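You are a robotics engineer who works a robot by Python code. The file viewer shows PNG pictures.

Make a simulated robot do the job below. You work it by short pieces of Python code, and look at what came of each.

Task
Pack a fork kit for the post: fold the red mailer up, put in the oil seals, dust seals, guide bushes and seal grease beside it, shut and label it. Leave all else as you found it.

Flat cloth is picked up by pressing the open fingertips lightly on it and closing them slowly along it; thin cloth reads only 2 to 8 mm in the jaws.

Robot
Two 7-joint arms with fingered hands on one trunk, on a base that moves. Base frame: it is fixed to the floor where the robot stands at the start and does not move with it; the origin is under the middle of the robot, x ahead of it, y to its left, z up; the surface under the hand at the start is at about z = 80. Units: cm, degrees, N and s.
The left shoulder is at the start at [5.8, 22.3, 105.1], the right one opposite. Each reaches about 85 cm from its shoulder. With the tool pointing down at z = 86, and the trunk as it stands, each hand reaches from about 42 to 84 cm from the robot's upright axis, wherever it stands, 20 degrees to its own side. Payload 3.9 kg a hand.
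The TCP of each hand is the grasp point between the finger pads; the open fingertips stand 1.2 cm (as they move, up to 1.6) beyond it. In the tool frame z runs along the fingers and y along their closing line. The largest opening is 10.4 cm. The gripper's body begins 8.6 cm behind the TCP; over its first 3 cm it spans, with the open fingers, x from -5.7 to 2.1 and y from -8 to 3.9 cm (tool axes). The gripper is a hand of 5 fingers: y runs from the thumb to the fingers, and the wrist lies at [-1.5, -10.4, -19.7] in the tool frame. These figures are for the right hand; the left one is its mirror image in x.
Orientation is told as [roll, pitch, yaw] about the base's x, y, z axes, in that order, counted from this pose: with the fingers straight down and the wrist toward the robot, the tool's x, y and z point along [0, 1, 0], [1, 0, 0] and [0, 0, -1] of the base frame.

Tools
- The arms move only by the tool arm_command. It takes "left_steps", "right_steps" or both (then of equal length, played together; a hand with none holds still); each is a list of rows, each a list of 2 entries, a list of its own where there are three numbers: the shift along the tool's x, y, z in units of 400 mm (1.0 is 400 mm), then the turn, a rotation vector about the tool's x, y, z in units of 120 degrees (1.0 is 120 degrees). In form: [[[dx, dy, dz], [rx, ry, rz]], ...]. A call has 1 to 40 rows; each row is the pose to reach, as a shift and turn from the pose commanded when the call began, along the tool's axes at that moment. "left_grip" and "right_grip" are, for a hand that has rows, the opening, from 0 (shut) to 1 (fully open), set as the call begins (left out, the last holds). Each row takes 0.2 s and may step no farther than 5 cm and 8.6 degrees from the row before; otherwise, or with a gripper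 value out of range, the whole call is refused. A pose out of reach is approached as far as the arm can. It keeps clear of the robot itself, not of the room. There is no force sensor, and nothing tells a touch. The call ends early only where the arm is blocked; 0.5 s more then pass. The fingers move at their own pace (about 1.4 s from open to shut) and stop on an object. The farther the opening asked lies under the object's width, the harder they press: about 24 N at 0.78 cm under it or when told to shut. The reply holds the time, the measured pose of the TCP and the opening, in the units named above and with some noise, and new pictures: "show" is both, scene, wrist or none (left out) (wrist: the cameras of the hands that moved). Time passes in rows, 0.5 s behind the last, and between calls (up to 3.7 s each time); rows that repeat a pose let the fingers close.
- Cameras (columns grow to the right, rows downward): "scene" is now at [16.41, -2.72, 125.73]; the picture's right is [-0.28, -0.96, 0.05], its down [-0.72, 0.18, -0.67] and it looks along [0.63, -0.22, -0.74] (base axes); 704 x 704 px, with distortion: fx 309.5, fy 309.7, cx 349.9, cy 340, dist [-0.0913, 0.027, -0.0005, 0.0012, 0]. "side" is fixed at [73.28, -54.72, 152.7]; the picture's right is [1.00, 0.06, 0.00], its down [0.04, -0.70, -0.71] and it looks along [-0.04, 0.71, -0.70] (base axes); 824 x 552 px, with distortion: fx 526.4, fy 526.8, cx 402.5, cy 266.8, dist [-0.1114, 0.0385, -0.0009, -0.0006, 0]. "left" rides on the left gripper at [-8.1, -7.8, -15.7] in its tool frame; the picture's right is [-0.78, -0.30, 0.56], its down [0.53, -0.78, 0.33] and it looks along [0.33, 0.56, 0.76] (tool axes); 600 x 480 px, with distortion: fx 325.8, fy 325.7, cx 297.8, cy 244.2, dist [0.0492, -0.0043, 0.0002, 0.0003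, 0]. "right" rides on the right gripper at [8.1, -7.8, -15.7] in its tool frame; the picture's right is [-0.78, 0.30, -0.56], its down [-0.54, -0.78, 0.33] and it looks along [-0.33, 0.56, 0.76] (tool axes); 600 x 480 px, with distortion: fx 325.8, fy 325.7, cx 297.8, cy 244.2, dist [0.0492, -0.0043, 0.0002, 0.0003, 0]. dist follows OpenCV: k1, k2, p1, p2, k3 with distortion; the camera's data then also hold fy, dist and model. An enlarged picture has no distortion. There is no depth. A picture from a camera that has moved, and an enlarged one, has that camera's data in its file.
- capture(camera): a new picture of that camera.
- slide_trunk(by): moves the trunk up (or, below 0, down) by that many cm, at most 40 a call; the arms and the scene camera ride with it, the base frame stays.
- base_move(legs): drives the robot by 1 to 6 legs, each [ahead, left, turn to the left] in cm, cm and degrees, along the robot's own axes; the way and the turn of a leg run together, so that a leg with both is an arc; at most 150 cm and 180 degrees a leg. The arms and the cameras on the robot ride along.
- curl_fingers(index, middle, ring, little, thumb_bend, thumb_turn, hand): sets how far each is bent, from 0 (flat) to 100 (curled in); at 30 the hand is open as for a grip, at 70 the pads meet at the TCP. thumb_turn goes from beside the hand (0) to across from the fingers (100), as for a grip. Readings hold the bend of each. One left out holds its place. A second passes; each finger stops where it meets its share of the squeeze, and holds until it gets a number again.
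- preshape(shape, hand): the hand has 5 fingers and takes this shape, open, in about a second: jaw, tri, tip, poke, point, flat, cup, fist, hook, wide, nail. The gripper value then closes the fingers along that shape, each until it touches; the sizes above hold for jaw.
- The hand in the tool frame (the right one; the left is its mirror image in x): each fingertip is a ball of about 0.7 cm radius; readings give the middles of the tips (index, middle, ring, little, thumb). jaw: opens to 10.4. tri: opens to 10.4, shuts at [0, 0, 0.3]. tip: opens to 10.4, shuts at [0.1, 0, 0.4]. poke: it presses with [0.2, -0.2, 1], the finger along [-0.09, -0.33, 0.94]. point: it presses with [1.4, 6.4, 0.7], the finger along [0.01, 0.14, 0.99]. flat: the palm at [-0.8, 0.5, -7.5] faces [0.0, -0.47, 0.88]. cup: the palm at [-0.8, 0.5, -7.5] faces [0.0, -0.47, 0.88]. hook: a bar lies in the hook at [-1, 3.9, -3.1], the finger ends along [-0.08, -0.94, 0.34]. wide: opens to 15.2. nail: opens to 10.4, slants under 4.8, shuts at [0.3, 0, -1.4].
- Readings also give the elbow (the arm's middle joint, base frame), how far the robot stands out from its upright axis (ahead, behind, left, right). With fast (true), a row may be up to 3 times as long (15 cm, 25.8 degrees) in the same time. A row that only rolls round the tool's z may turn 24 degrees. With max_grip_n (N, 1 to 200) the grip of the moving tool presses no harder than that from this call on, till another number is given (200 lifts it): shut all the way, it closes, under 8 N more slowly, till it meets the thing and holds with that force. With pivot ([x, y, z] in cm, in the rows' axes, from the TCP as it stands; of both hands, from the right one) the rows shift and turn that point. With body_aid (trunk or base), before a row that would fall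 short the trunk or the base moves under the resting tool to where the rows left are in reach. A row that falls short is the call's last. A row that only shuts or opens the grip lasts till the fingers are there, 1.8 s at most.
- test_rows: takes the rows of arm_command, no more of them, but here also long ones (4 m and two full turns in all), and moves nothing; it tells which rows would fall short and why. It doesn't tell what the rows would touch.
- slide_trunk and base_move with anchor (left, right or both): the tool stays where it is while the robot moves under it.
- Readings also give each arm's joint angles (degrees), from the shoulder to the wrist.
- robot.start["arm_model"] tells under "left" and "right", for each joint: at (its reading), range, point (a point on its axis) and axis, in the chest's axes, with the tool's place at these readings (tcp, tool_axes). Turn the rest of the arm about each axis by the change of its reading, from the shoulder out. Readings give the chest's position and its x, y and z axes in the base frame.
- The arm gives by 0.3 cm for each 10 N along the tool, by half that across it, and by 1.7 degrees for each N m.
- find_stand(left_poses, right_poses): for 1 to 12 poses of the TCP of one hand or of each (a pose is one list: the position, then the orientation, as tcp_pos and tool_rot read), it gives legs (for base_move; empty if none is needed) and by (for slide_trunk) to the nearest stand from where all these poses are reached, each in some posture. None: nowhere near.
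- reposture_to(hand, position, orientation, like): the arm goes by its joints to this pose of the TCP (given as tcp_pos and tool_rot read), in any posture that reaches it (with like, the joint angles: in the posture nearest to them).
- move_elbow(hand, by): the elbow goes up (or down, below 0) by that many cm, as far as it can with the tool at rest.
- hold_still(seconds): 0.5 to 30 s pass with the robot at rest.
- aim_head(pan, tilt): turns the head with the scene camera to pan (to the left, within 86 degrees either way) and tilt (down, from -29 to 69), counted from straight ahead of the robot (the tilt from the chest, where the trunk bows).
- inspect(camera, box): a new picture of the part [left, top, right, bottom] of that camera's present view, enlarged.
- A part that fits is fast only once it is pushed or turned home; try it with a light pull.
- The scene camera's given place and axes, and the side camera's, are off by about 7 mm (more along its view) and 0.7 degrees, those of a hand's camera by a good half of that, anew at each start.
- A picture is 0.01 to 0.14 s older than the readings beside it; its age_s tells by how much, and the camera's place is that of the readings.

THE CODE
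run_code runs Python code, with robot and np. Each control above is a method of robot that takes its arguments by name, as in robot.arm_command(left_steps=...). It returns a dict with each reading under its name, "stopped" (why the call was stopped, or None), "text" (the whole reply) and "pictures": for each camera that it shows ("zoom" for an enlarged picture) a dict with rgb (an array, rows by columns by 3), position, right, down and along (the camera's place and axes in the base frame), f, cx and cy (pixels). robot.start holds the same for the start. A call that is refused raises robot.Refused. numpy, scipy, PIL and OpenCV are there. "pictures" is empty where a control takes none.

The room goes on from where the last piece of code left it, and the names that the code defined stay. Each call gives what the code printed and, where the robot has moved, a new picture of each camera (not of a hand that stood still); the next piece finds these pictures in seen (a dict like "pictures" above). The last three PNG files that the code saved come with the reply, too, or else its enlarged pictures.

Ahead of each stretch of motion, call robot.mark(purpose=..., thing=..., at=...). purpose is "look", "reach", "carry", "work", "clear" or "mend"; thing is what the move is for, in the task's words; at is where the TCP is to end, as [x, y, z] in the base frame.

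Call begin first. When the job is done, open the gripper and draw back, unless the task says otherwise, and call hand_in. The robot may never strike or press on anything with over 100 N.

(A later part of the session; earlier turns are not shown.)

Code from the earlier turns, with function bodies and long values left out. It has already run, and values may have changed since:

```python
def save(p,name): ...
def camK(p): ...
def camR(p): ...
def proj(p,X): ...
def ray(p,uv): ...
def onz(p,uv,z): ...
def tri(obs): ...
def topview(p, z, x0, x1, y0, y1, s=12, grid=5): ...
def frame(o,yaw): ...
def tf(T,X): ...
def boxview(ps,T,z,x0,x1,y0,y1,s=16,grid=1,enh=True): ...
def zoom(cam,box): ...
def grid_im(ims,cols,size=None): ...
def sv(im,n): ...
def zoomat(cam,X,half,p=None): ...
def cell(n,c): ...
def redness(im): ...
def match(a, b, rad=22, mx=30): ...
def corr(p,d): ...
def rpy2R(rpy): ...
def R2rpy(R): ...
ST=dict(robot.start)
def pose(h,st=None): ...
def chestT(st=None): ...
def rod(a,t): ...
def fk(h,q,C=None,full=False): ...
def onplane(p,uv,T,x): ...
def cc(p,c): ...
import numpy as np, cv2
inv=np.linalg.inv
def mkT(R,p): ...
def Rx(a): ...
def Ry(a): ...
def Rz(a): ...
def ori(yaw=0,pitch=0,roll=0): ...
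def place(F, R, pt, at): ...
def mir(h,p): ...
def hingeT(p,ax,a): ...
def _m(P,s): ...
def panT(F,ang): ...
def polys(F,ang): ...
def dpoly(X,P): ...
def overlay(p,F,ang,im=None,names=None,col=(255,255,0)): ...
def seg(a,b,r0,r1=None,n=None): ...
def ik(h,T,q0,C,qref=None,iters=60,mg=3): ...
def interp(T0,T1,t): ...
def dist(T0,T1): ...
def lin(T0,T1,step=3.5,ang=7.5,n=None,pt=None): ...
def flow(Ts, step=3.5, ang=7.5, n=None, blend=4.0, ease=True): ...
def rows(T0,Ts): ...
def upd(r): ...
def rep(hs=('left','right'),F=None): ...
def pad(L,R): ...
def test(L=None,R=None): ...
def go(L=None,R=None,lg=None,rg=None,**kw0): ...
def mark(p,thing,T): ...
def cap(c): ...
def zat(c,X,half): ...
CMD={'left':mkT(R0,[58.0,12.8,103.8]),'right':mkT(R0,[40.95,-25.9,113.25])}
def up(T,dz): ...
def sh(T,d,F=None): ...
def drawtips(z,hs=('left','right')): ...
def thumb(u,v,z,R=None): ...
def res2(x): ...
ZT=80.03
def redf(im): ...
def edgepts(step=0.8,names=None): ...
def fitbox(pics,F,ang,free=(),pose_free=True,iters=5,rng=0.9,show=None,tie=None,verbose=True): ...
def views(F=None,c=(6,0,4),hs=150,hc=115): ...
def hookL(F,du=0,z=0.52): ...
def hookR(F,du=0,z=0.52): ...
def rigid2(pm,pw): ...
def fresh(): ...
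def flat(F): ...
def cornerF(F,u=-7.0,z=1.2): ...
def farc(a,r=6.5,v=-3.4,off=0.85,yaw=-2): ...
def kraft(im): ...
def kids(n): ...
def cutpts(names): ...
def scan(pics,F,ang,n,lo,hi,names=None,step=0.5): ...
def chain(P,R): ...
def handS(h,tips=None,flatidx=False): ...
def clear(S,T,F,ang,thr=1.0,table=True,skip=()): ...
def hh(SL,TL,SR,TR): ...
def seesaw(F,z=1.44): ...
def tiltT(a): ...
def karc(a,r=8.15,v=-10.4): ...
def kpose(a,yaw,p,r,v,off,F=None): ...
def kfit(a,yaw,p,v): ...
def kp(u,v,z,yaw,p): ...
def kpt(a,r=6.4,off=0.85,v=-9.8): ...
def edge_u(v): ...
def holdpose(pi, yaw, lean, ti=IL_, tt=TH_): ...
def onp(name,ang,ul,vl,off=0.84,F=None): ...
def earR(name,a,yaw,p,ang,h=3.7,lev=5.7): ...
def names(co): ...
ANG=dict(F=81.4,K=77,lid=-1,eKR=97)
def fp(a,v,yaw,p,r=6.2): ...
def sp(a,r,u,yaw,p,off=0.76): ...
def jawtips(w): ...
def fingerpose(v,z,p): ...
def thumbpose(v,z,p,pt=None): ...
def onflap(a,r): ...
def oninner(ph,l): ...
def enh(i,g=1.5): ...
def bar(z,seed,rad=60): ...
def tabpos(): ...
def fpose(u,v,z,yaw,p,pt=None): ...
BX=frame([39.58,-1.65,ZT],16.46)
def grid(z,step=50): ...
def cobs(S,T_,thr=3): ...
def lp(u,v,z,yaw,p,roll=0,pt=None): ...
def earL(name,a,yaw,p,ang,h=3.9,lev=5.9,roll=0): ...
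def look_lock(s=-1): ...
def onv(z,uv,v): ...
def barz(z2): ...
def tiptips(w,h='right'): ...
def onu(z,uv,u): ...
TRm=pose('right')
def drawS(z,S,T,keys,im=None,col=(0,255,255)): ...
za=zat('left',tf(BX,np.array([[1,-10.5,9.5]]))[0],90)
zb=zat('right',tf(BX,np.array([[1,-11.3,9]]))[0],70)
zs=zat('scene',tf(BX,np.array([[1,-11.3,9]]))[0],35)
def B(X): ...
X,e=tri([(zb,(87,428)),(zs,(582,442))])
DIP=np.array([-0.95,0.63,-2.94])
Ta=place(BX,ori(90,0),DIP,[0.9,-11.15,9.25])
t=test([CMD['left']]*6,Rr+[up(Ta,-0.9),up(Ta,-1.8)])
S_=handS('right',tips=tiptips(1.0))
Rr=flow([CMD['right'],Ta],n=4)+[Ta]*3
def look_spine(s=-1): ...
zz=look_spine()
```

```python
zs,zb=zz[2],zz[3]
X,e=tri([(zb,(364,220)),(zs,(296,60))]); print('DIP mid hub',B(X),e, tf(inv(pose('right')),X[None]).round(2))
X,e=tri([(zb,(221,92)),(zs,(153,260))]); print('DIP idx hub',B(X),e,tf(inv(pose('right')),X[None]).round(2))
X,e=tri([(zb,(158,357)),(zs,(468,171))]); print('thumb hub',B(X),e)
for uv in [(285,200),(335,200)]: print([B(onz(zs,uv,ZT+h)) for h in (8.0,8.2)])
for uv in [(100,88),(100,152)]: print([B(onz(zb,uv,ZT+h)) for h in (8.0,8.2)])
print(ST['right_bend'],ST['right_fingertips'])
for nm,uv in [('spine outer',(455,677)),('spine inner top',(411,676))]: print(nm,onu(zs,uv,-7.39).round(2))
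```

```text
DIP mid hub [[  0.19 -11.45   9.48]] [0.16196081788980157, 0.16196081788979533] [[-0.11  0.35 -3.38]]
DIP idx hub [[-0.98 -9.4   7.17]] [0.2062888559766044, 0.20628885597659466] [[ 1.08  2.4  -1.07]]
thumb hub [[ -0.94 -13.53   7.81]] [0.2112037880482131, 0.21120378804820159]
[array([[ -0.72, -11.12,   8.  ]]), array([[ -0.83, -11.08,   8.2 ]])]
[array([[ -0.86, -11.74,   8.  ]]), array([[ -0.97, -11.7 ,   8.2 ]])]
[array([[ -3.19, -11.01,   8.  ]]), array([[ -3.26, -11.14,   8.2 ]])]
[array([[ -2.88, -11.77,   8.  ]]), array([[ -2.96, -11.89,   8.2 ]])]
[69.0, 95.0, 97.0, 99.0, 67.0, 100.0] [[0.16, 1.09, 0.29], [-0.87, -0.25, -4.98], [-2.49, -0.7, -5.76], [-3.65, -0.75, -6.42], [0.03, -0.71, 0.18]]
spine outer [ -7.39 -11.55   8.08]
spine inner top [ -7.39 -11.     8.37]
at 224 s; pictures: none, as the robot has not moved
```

```python
T0=CMD['right'].copy()
Rr=[sh(T0,d) for d in ([0,0.35,-0.4],[0,0.38,-1.0],[0,0.38,-1.5],[0,0.38,-1.9],[0,0.38,-2.25])]
mark('work','right double wall of the mailer',Rr[-1])
go([CMD['left']]*len(Rr),Rr); rep()
z1,z2,z3=look_lock(); A1=np.concatenate([enh(z1['rgb'],2.0),enh(z2['rgb'],2.0)],1)
T1=CMD['right'].copy()
go([CMD['left']]*4,[T1]*4,rg=0.3); rep()
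zz=look_spine()
sv(np.concatenate([A1,np.concatenate([enh(zz[0]['rgb'],2.0),enh(zz[1]['rgb'],2.0)],1)],0),'a')
print(ST['right_bend'],ST['right_fingertips'])
```

```text
left tcp [40.72  2.03 81.38] box [2.14 3.21 1.35] rpy [ 13.9   -0.2  -84.46] dev [-0.09 -0.13  0.98] 1.0 deg open 7.53 tip
   q [48.7, 47.8, -69.6, 118.2, 55.4, -51.8, -16.5] tips(box) [[2.7, -1.23, 1.01], [1.84, 3.64, 6.14], [3.17, 4.05, 7.26], [4.03, 4.17, 8.19], [1.87, 7.84, 1.0]]
right tcp [ 42.95 -12.61  84.99] box [  0.13 -11.47   4.96] rpy [-0.4  -0.2  89.64] dev [ 0.18 -0.07  0.9 ] 0.6 deg open 1.45 tip
   q [114.7, 22.7, -145.4, 105.1, -11.0, 19.4, 91.1] tips(box) [[-0.11, -10.6, 4.9], [0.96, -11.68, 10.88], [2.51, -12.03, 11.53], [3.79, -11.98, 12.01], [0.15, -12.4, 4.79]]
left tcp [40.71  2.23 81.56] box [2.18 3.4  1.53] rpy [ 13.9    0.   -84.26] dev [-0.04  0.06  1.16] 0.9 deg open 7.28 tip
   q [48.8, 47.6, -69.6, 118.3, 55.2, -52.3, -16.2] tips(box) [[2.67, -1.07, 1.18], [1.89, 3.81, 6.32], [3.22, 4.23, 7.44], [4.07, 4.34, 8.37], [1.94, 7.78, 1.22]]
right tcp [ 42.73 -12.04  84.7 ] box [  0.08 -10.86   4.67] rpy [-0.9   0.   90.04] dev [0.13 0.54 0.61] 0.9 deg open 3.26 tip
   q [114.2, 22.0, -145.4, 105.4, -11.2, 18.3, 90.9] tips(box) [[0.07, -8.58, 4.36], [0.85, -10.92, 8.5], [2.51, -11.45, 10.44], [3.62, -11.63, 10.87], [0.1, -13.26, 4.32]]
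[58.0, 87.0, 96.0, 96.0, 59.0, 100.0] [[0.01, 2.28, 0.31], [-0.83, -0.06, -3.82], [-2.52, -0.59, -5.73], [-3.64, -0.78, -6.14], [-0.02, -2.4, 0.35]]
at 227 s; pictures: scene, right, left, side, b.png, c.png, a.png
```

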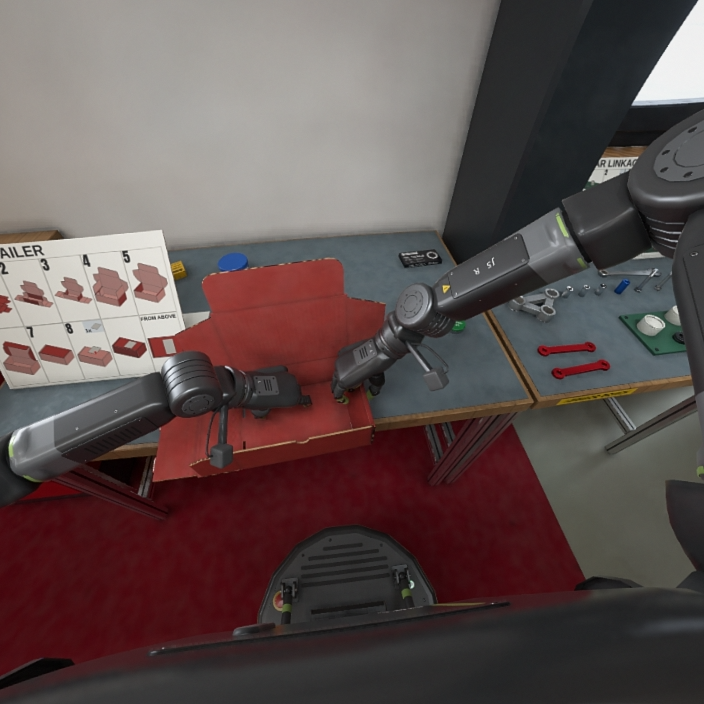

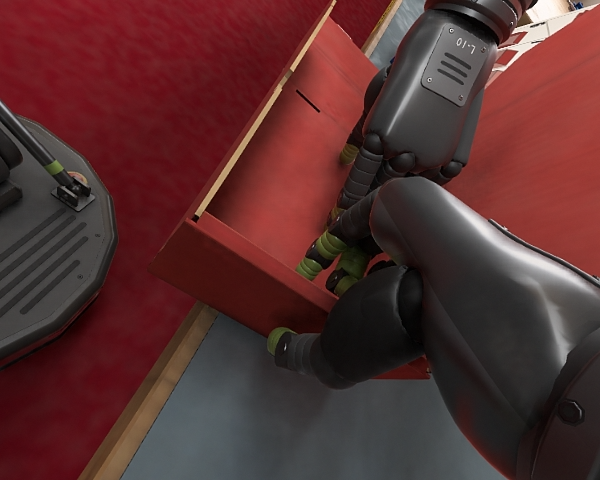

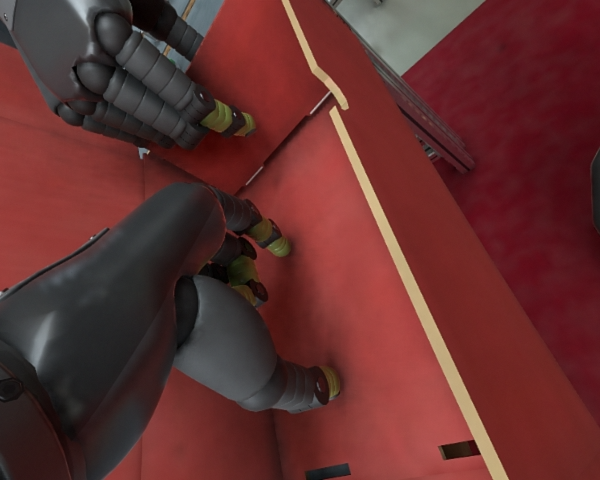

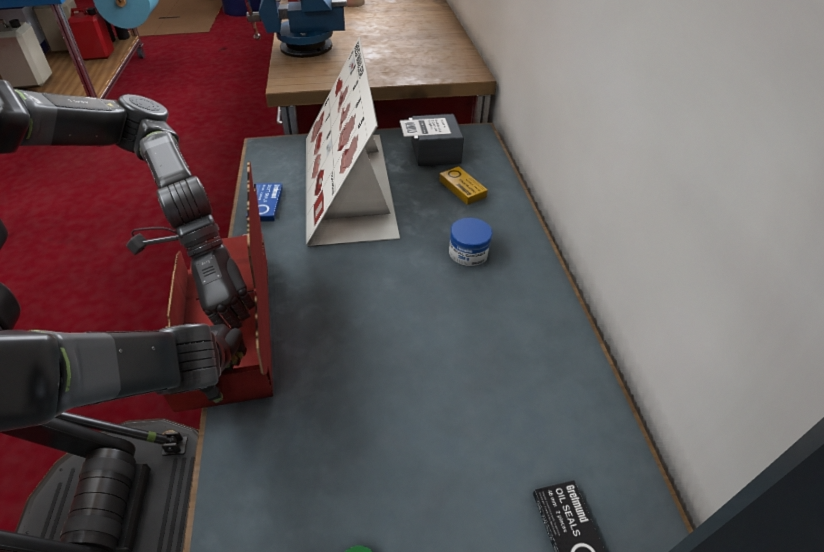

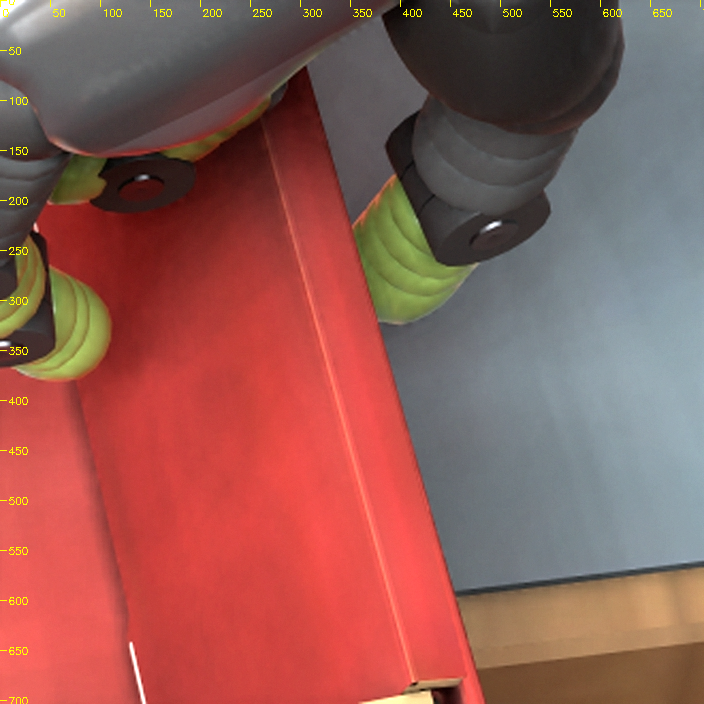

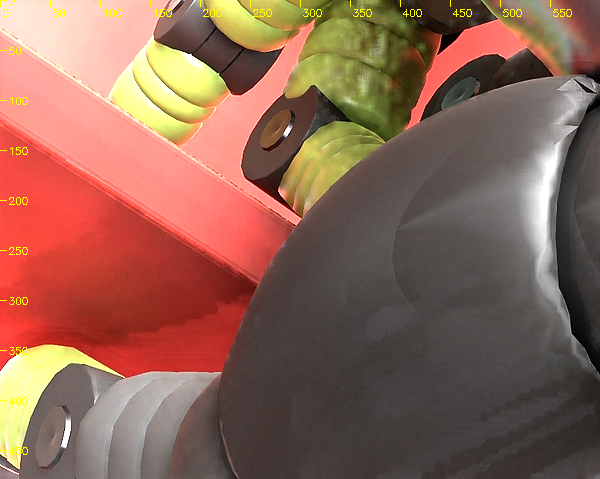

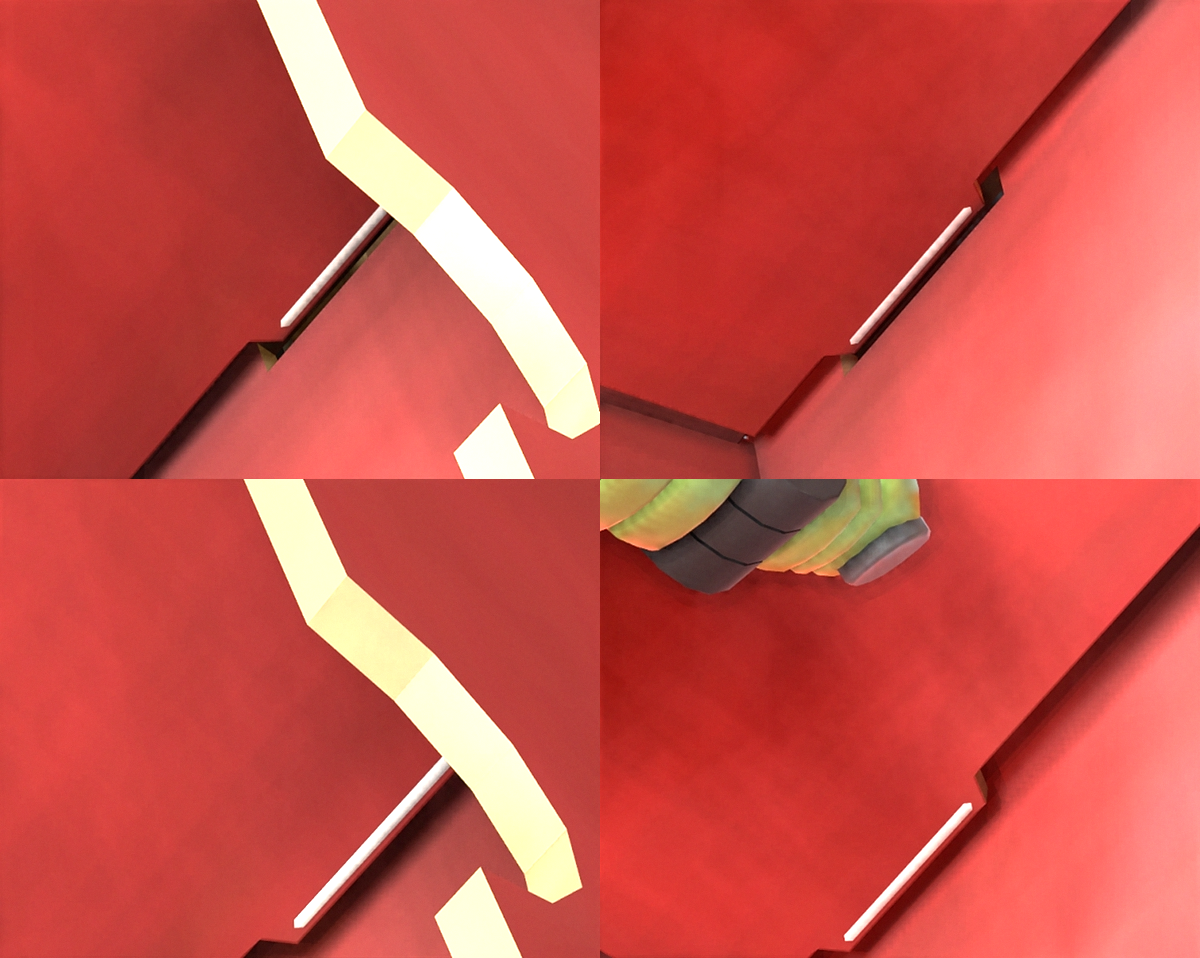

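```python
def meas_roll(s=-1,vg=-9.3):
    c='left' if s<0 else 'right'
    zb=zat(c,tf(BX,np.array([[-3.5,vg,1]]))[0],32)
    zs=zat('scene',tf(BX,np.array([[-5.5,s*10.9,5.5]]))[0],6)
    sv(grid(dict(rgb=enh(zb['rgb'],1.6))),'a'); sv(grid(dict(rgb=enh(zs['rgb'],1.6))),'b')
    return zb,zs
zb,zs=meas_roll()
zr=zat('right',tf(BX,np.array([[-7.6,-11.8,7.9]]))[0],30); sv(grid(dict(rgb=enh(zr['rgb'],2.0))),'c')
```

```text
at 227 s; pictures: a.png, b.png, c.png
```

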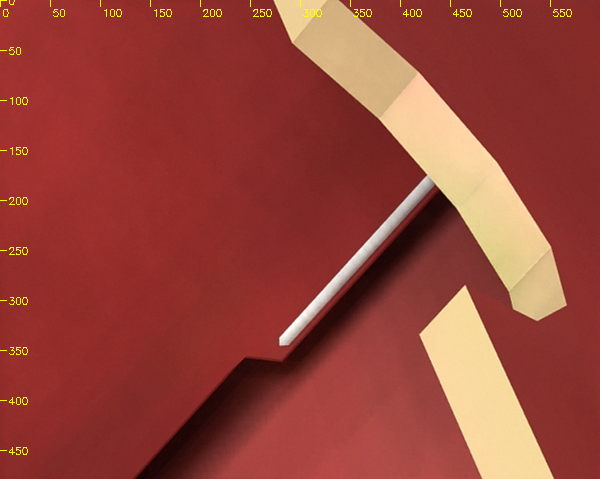

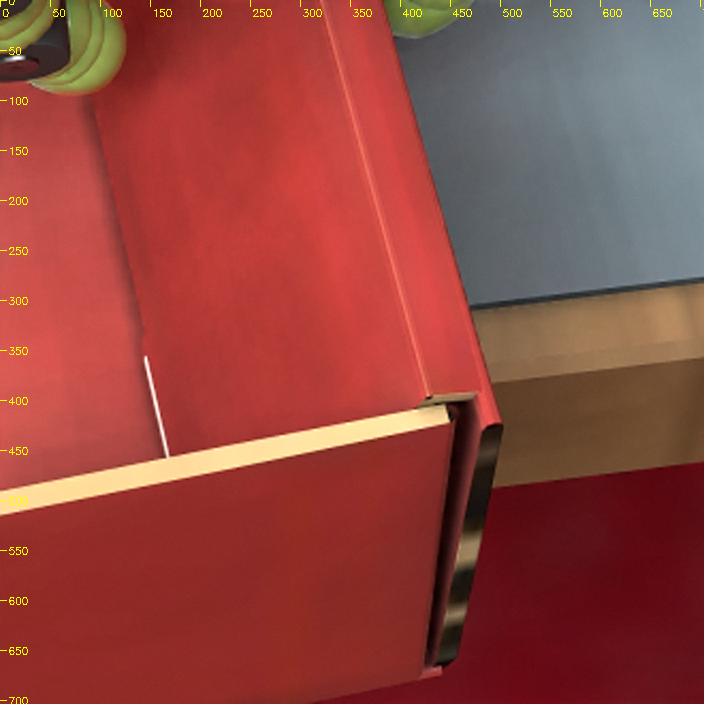

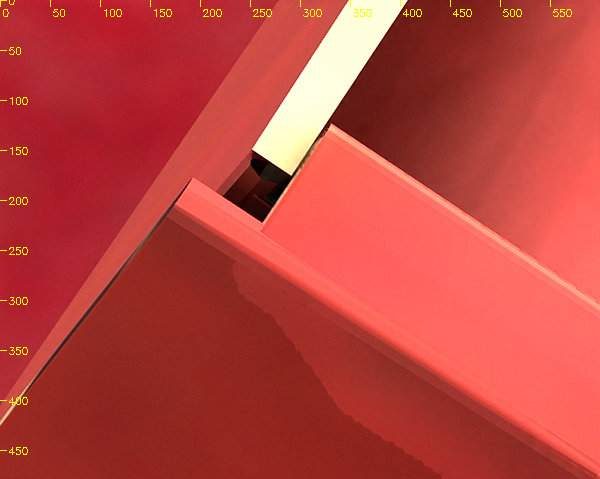

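```python
X,e=tri([(zb,(283,342)),(zs,(146,357))]); print('mark',B(X),e)
for nm,uv in [('spine outer',(475,393)),('spine inner top',(428,397)),('spine inner bot',(430,404))]: print(nm,onu(zs,uv,-7.39).round(2))
for nm,uv in [('wall top',(492,425)),('wall bot',(445,663))]: print(nm,onu(zs,uv,-7.72).round(2))
for a,b in [((428,397),(328,132)),((475,393),(262,230)),((450,418),(253,150))]:
    X,e=tri([(zs,a),(zr,b)]); print(B(X),np.round(e,2))
```

```text
mark [[-2.84 -8.77  0.8 ]] [0.011824889026343367, 0.011824889026345622]
spine outer [ -7.39 -11.71   8.05]
spine inner top [ -7.39 -11.12   8.21]
spine inner bot [ -7.39 -11.16   8.  ]
wall top [ -7.72 -11.84   7.82]
wall bot [ -7.72 -11.69   0.54]
[[ -7.62 -11.19   8.23]] [0.22 0.22]
[[ -7.61 -11.79   8.03]] [0.23 0.23]
[[ -7.86 -11.42   8.06]] [0.23 0.23]
at 227 s; pictures: none, as the robot has not moved
```

```python
T0=CMD['right'].copy()
Rr=[sh(T0,d) for d in ([0,0.35,0.5],[0,0.5,1.3],[0,0.4,2.1],[0,0.2,2.7],[0,0.1,3.0])]
mark('mend','right double wall of the mailer',Rr[-1])
go([CMD['left']]*len(Rr),Rr); rep()
zb,zs=meas_roll()
zr=zat('right',tf(BX,np.array([[-7.6,-11.8,7.9]]))[0],30); sv(grid(dict(rgb=enh(zr['rgb'],2.0))),'c')
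print(ST['right_bend'],ST['right_fingertips'])
```

```text
left tcp [40.95  2.22 81.39] box [2.41 3.32 1.36] rpy [ 13.6   -0.3  -84.46] dev [ 0.19 -0.02  0.99] 0.7 deg open 7.64 tip
   q [48.8, 47.8, -69.5, 118.5, 55.6, -52.0, -16.5] tips(box) [[2.91, -1.06, 1.08], [2.14, 3.76, 6.15], [3.48, 4.18, 7.26], [4.33, 4.3, 8.19], [2.11, 7.79, 1.04]]
right tcp [ 42.71 -12.44  87.01] box [ -0.06 -11.23   6.98] rpy [-0.2   0.1  89.94] dev [-0.01  0.07 -0.08] 0.2 deg open 3.21 tip
   q [118.3, 22.6, -145.8, 107.2, -10.3, 20.3, 92.3] tips(box) [[-0.09, -9.1, 6.64], [0.81, -11.57, 11.6], [2.54, -11.95, 12.45], [3.56, -12.01, 13.13], [-0.04, -13.64, 6.63]]
[58.0, 92.0, 95.0, 96.0, 59.0, 100.0] [[0.04, 2.14, 0.34], [-0.88, -0.34, -4.62], [-2.62, -0.72, -5.46], [-3.64, -0.78, -6.14], [-0.02, -2.4, 0.35]]
at 229 s; pictures: scene, right, left, side, a.png, b.png, c.png
```

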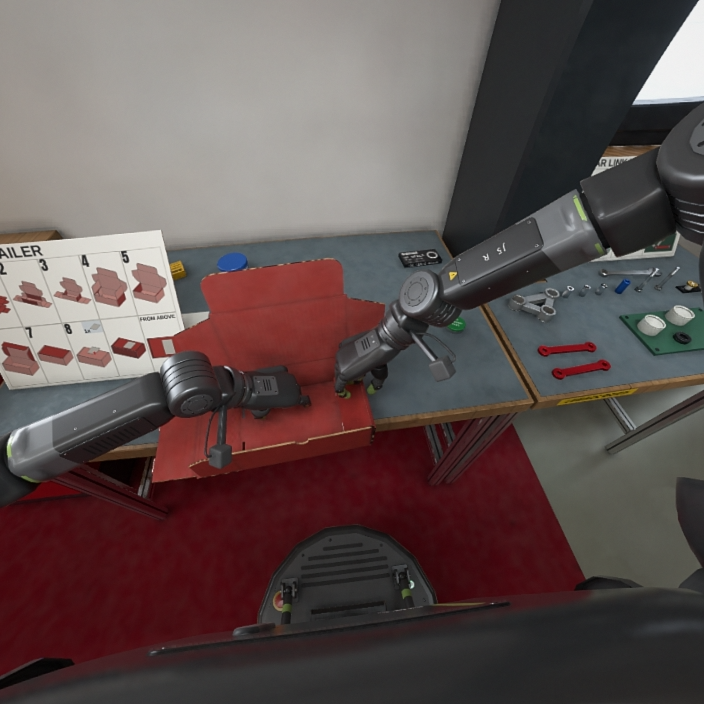

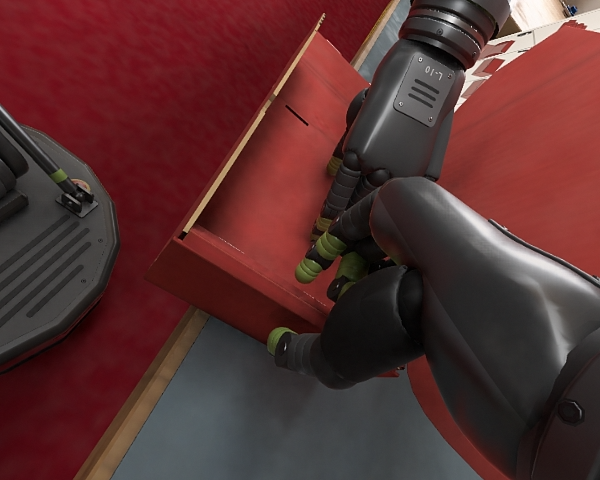

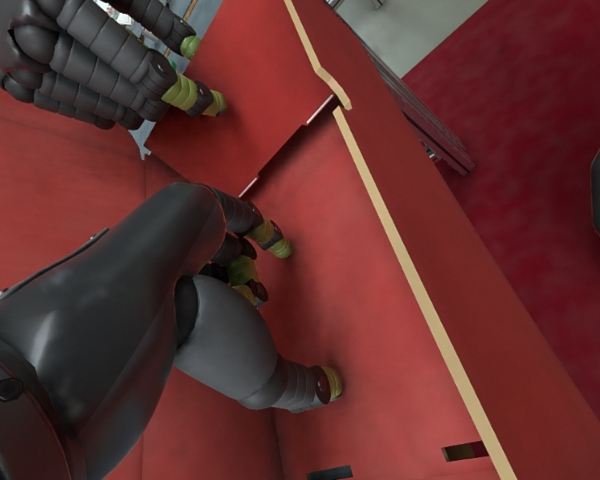

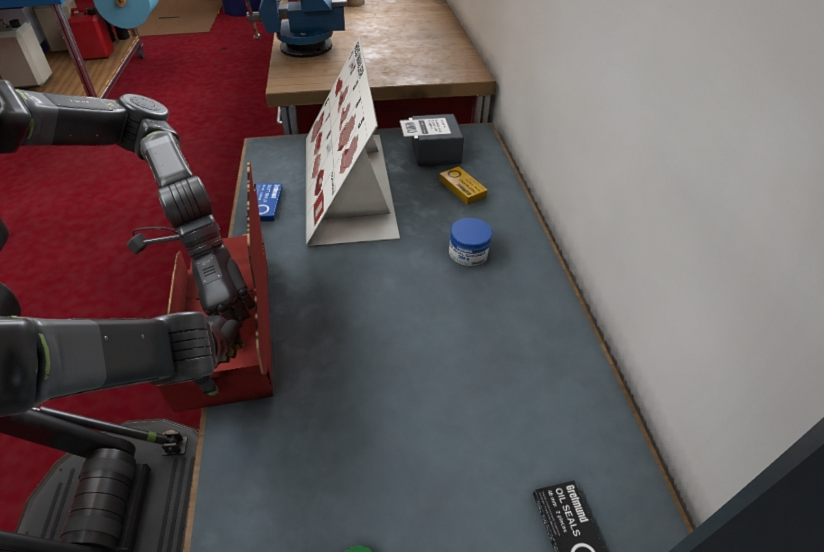

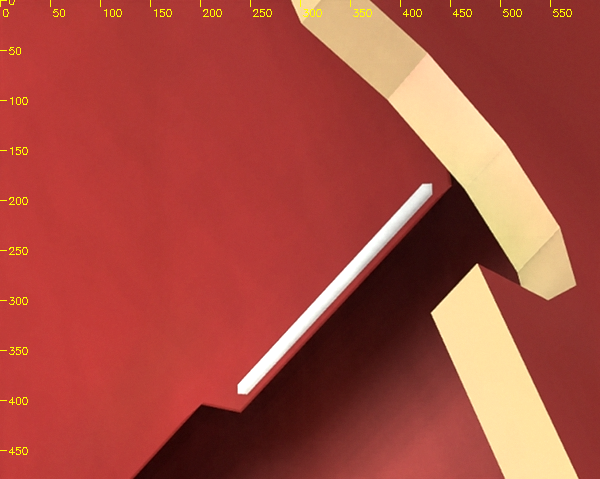

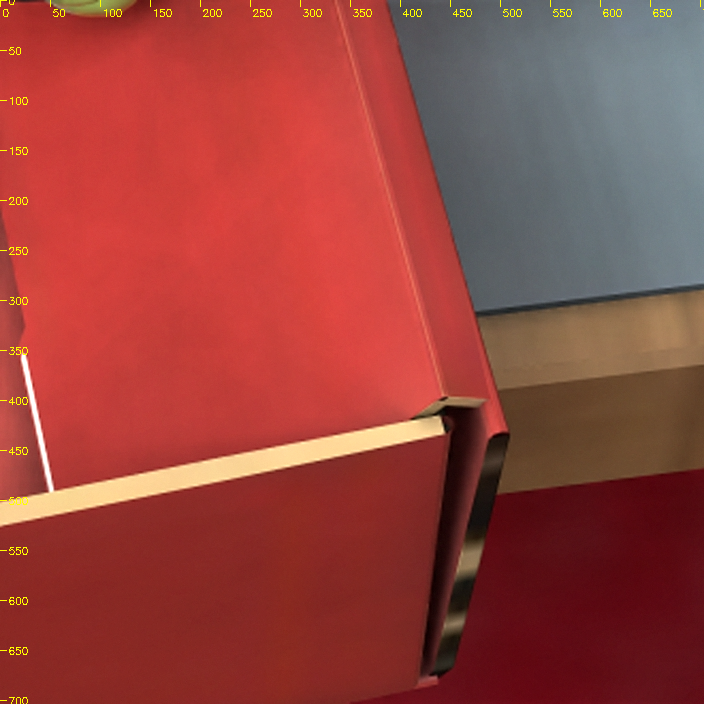

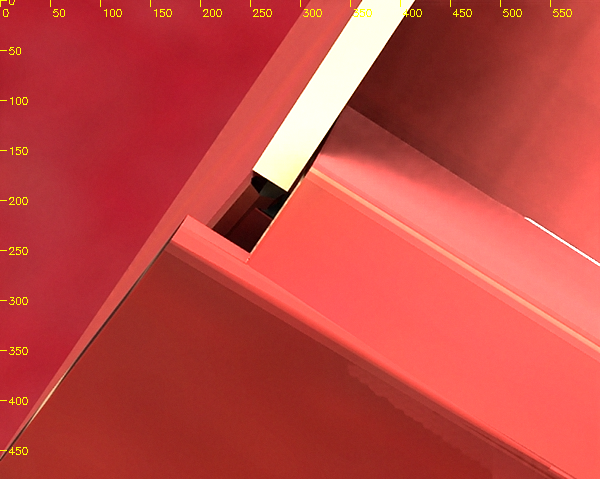

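```python
X,e=tri([(zb,(243,390)),(zs,(24,355))]); print('mark',B(X),e)
for nm,uv in [('spine outer',(484,399)),('spine inner top',(445,397)),('spine inner bot',(445,405))]: print(nm,onu(zs,uv,-7.39).round(2))
for nm,uv in [('wall top',(498,434)),('wall bot',(443,675))]: print(nm,onu(zs,uv,-7.72).round(2))
for a,b in [((445,397),(306,175)),((484,399),(246,262)),((443,428),(253,171))]:
    X,e=tri([(zs,a),(zr,b)]); print(B(X),np.round(e,2))
za=zat('left',tf(BX,np.array([[0,-9.3,6.6]]))[0],40); sv(enh(za['rgb'],1.8),'a')
zc=zat('right',tf(BX,np.array([[0,-9.3,6.6]]))[0],40); sv(enh(zc['rgb'],1.8),'b')
```

```text
mark [[-2.9  -7.15  1.98]] [0.012550908538681243, 0.012550908538691483]
spine outer [ -7.39 -11.87   8.09]
spine inner top [ -7.39 -11.38   8.38]
spine inner bot [ -7.39 -11.39   8.15]
wall top [ -7.72 -11.97   7.79]
wall bot [ -7.72 -11.73   0.41]
[[ -7.61 -11.48   8.34]] [0.24 0.24]
[[ -7.6  -11.99   8.  ]] [0.26 0.26]
[[ -7.84 -11.43   7.98]] [0.27 0.27]
at 229 s; pictures: a.png, b.png
```

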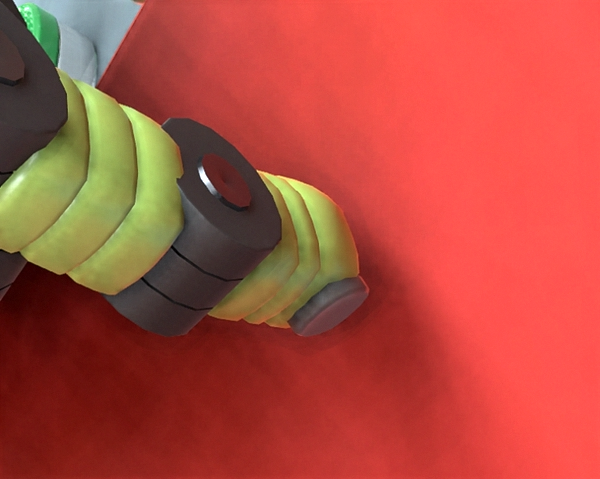

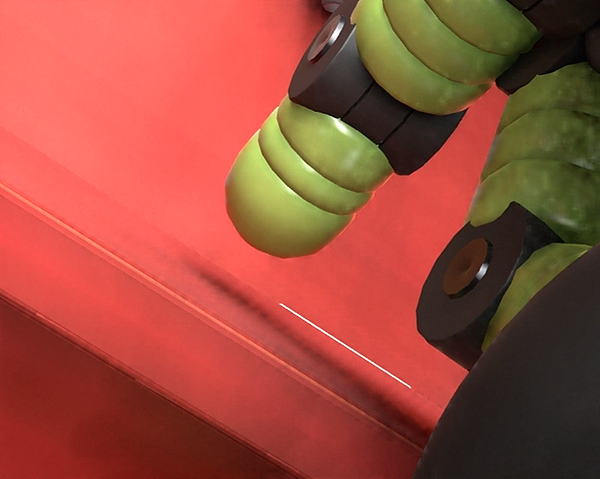

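```python
print(ST['left_fingertips'])
PI6=np.array([0.0,3.85,0.5])
def ipose(u,v,z,p=-2): return place(BX,ori(90,p),PI6,[u,v,z])
Tc=CMD['right'].copy()
K1=up(Tc,3.1); K2=ipose(-0.6,-11.3,10.2); K3=ipose(-0.6,-11.3,9.3)
Rr=flow([Tc,K1,K2,K3],n=8,blend=1.2)
for T_ in Rr: print(B(tf(T_,np.array([PI6,[0,2.2,.35],[0,-2.4,.35]]))).tolist())
t=test([CMD['left']]*10,Rr+[ipose(-0.6,-11.3,8.2),ipose(-0.6,-11.3,7.0)])
```

```text
[[0.0, 4.41, 0.31], [0.91, -0.44, -4.71], [2.5, -0.72, -5.47], [3.56, -0.75, -6.17], [0.06, -4.48, 0.32]]
[[-0.05, -7.45, 7.18], [-0.05, -9.1, 7.33], [-0.05, -13.7, 7.33]]
[[-0.05, -7.45, 8.21], [-0.05, -9.1, 8.36], [-0.05, -13.7, 8.36]]
[[-0.07, -7.62, 9.21], [-0.07, -9.27, 9.36], [-0.07, -13.87, 9.35]]
[[-0.19, -8.44, 9.79], [-0.19, -10.09, 9.93], [-0.19, -14.69, 9.88]]
[[-0.34, -9.45, 9.94], [-0.34, -11.1, 10.06], [-0.34, -15.7, 9.98]]
[[-0.48, -10.46, 10.07], [-0.48, -12.11, 10.18], [-0.48, -16.71, 10.05]]
[[-0.6, -11.3, 9.76], [-0.6, -12.95, 9.86], [-0.6, -17.55, 9.7]]
[[-0.6, -11.3, 9.3], [-0.6, -12.95, 9.39], [-0.6, -17.55, 9.23]]
every row is in reach
left fingertips at the last pose, as now bent (base frame): [[42.5, -1.8, 80.1], [40.4, 2.6, 85.2], [41.5, 3.4, 86.4], [42.4, 3.8, 87.3], [39.2, 6.5, 80.2]]
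right fingertips at the last pose, as now bent (base frame): [[42.7, -14.1, 87.2], [44.3, -16.5, 92.0], [45.9, -16.4, 92.9], [47.0, -16.2, 93.6], [44.0, -18.6, 87.0]]
at 229 s; pictures: scene, side
```

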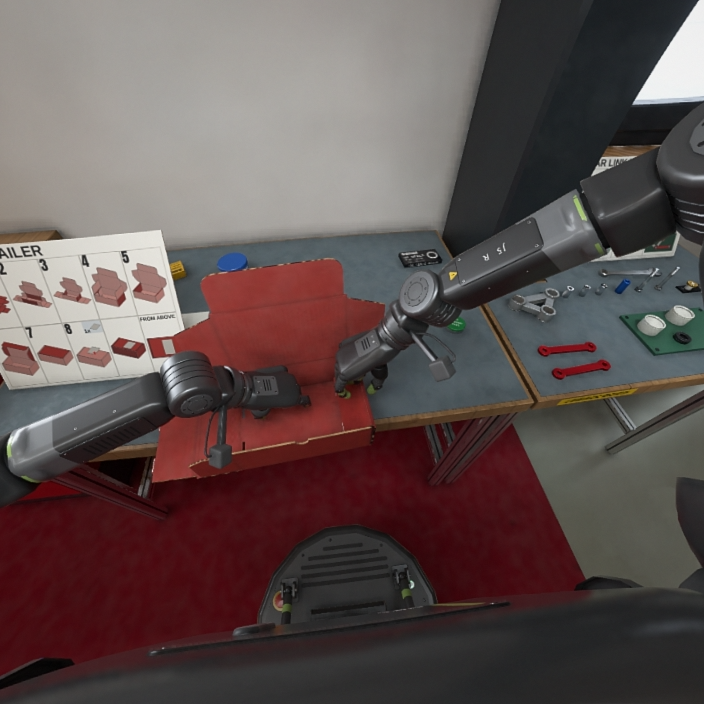

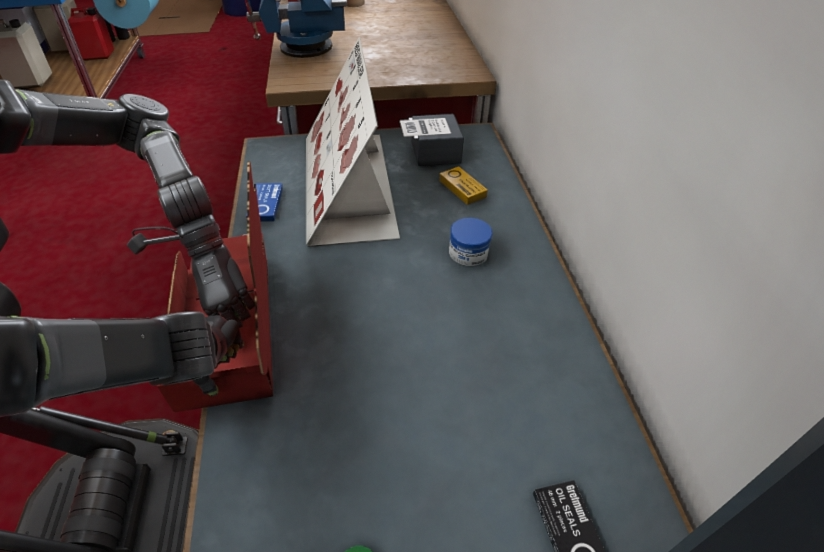

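```python
mark('mend','spine of the right double wall',Rr[-1])
go([CMD['left']]*len(Rr),Rr,rg=0.6); rep()
print(ST['right_bend'],ST['right_fingertips'])
def look_tip(s=-1,u=-0.6):
    zs=zat('scene',tf(BX,np.array([[-3.6,s*11.2,7.5]]))[0],14); sv(grid(dict(rgb=enh(zs['rgb'],1.7))),'a')
    zr=zat('right' if s<0 else 'left',tf(BX,np.array([[u,s*11.5,8.5]]))[0],40)
    zl=zat('left' if s<0 else 'right',tf(BX,np.array([[-3.5,s*10,0.8]]))[0],32)
    sv(grid(dict(rgb=np.concatenate([enh(zr['rgb'],2.0),enh(zl['rgb'],1.8)],1))),'b')
    return zs,zr,zl
zs,zr,zl=look_tip()
```

```text
left tcp [40.94  2.21 81.37] box [2.4  3.32 1.34] rpy [ 13.5   -0.3  -84.36] dev [ 0.18 -0.02  0.97] 0.6 deg open 7.48 tip
   q [48.3, 47.6, -69.8, 117.8, 55.3, -51.4, -16.8] tips(box) [[2.9, -1.07, 1.06], [2.14, 3.76, 6.13], [3.47, 4.18, 7.24], [4.33, 4.3, 8.17], [2.09, 7.79, 1.02]]
right tcp [ 43.27 -16.27  89.69] box [ -0.6  -15.07   9.66] rpy [-0.   -1.9  90.04] dev [-0.    0.1  -0.01] 0.1 deg open 6.17 tip
   q [119.3, 33.2, -143.6, 108.9, -20.4, 26.7, 96.8] tips(box) [[-0.53, -11.27, 9.36], [0.37, -15.55, 14.41], [2.02, -15.97, 15.09], [3.04, -16.05, 15.77], [-0.56, -19.02, 9.29]]
[46.0, 93.0, 95.0, 96.0, 46.0, 100.0] [[-0.08, 3.78, 0.43], [-0.97, -0.33, -4.76], [-2.62, -0.72, -5.46], [-3.64, -0.78, -6.14], [-0.04, -3.96, 0.24]]
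at 232 s; pictures: scene, right, side, a.png, b.png
```

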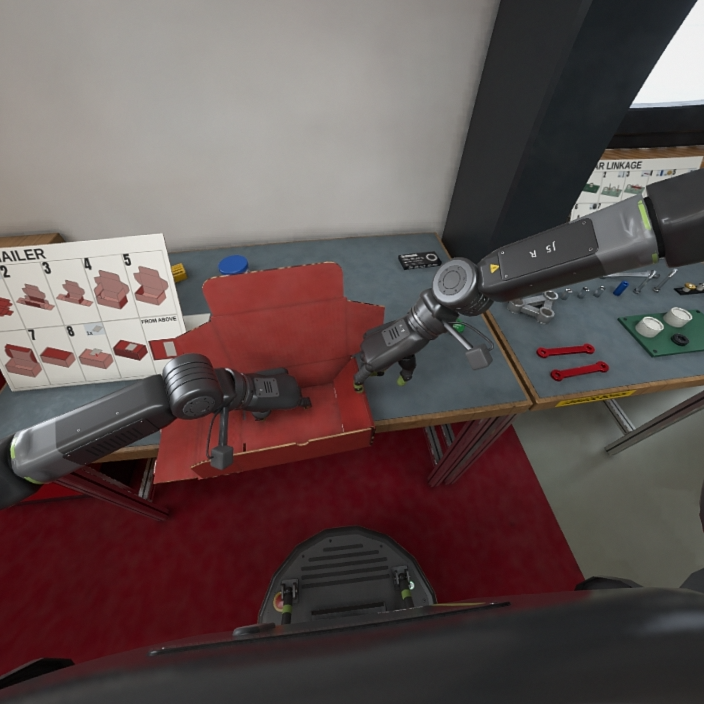

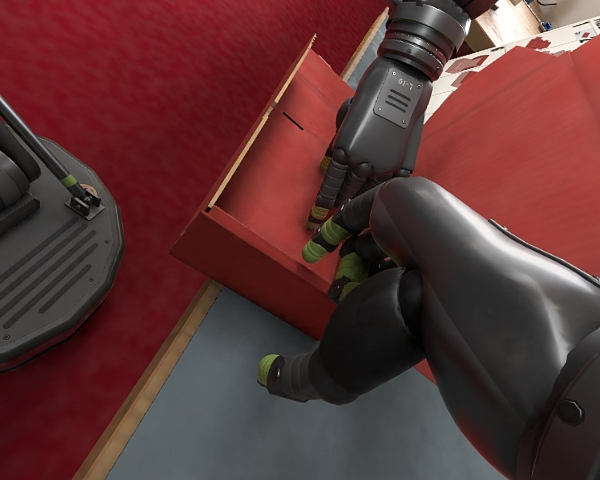

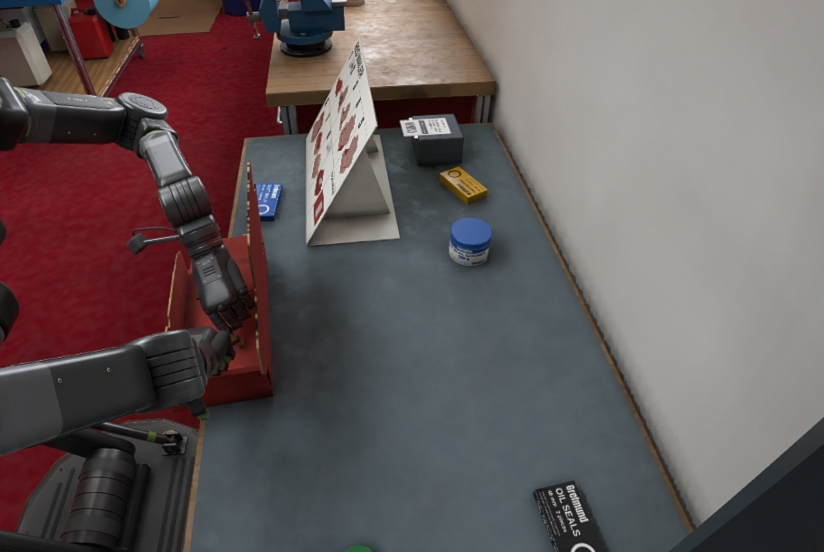

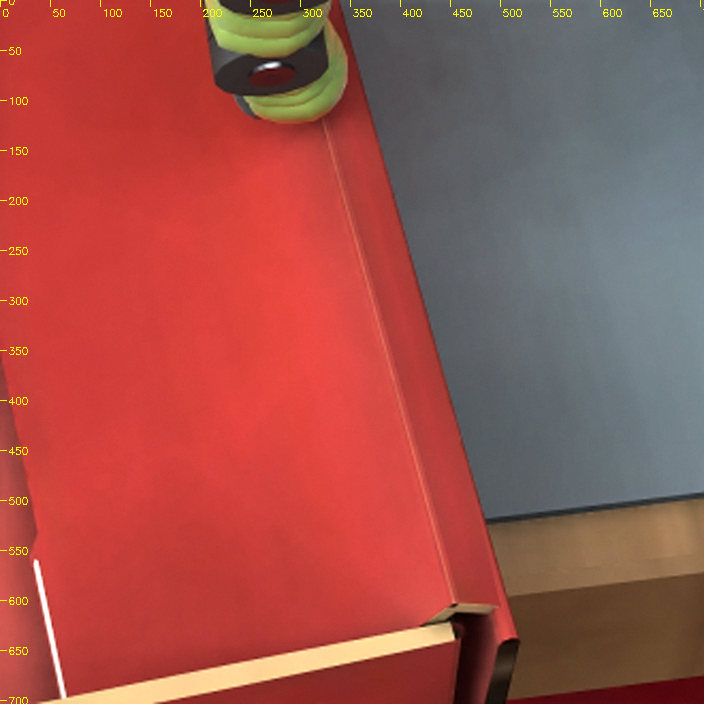

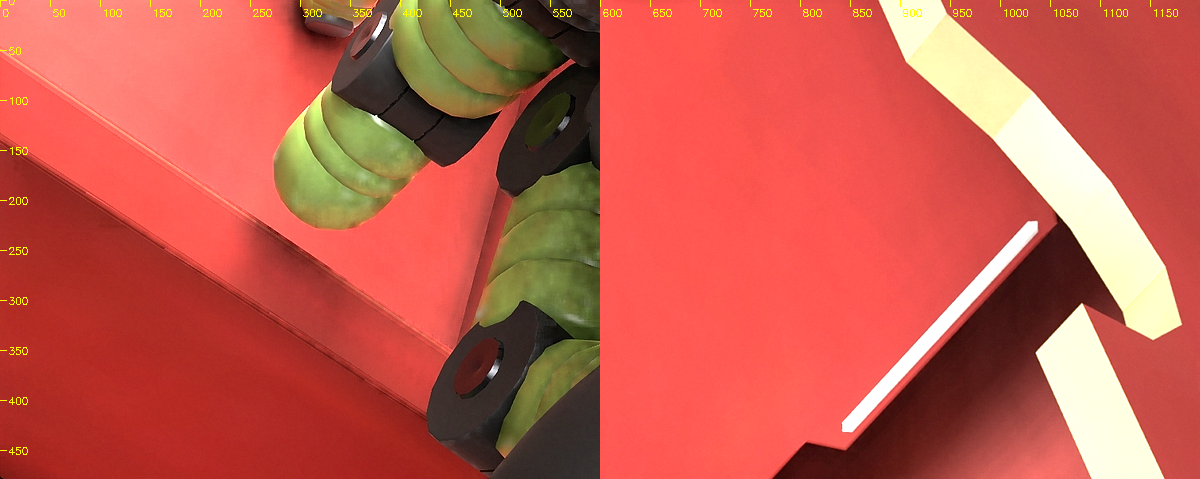

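```python
X,e=tri([(zs,(296,70)),(zr,(335,171))]); print('ball',B(X),np.round(e,2))
def line_tri(o1,o2):
    # edge along u seen in two cameras: planes through camera centre & image line
    A=[];b=[]
    for z_,uv in (o1,o2):
        d=BX[:3,:3].T@ray(z_,uv)[0]; o=tf(inv(BX),z_['position'][None])[0]
        n=np.array([-d[2],d[1]]); n/=np.linalg.norm(n); A.append(n); b.append(n@o[1:])
    return np.linalg.solve(np.array(A),np.array(b)).round(2)
print('inner edge',line_tri((zs,(332,150)),(zr,(300,249))),'outer edge',line_tri((zs,(383,150)),(zr,(260,312))))
print('ball',line_tri((zs,(296,70)),(zr,(335,171))))
```

```text
ball [[ -0.8  -11.06   9.46]] [0.21 0.21]
inner edge [-11.44   8.27] outer edge [-12.16   7.81]
ball [-11.08   9.38]
at 232 s; pictures: none, as the robot has not moved
```

```python
Rr=[ipose(-0.6,-11.48,z) for z in (8.9,8.5,8.1,7.7)]
mark('work','spine of the right double wall',Rr[-1])
go([CMD['left']]*len(Rr),Rr); rep()
print(ST['right_bend'],ST['right_fingertips'])
zs,zr,zl=look_tip()
```

```text
left tcp [40.92  2.22 81.38] box [2.38 3.33 1.35] rpy [ 13.5   -0.1  -84.36] dev [ 0.16 -0.01  0.98] 0.6 deg open 7.7 tip
   q [48.8, 47.8, -69.6, 118.5, 55.4, -52.3, -16.2] tips(box) [[2.89, -1.05, 1.06], [2.12, 3.76, 6.14], [3.46, 4.17, 7.25], [4.32, 4.29, 8.18], [2.07, 7.8, 1.05]]
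right tcp [ 43.33 -16.25  88.33] box [ -0.54 -15.06   8.3 ] rpy [-0.1  -2.1  90.04] dev [0.06 0.28 0.23] 0.1 deg open 6.81 tip
   q [115.8, 35.7, -139.9, 108.7, -28.1, 27.2, 102.0] tips(box) [[-0.59, -10.81, 8.12], [0.42, -15.57, 13.05], [2.07, -15.98, 13.73], [3.09, -16.07, 14.41], [-0.5, -19.01, 7.92]]
[42.0, 93.0, 95.0, 96.0, 44.0, 100.0] [[0.05, 4.24, 0.34], [-0.97, -0.33, -4.76], [-2.62, -0.72, -5.46], [-3.64, -0.78, -6.14], [-0.04, -3.96, 0.24]]
at 233 s; pictures: scene, right, side, a.png, b.png
```

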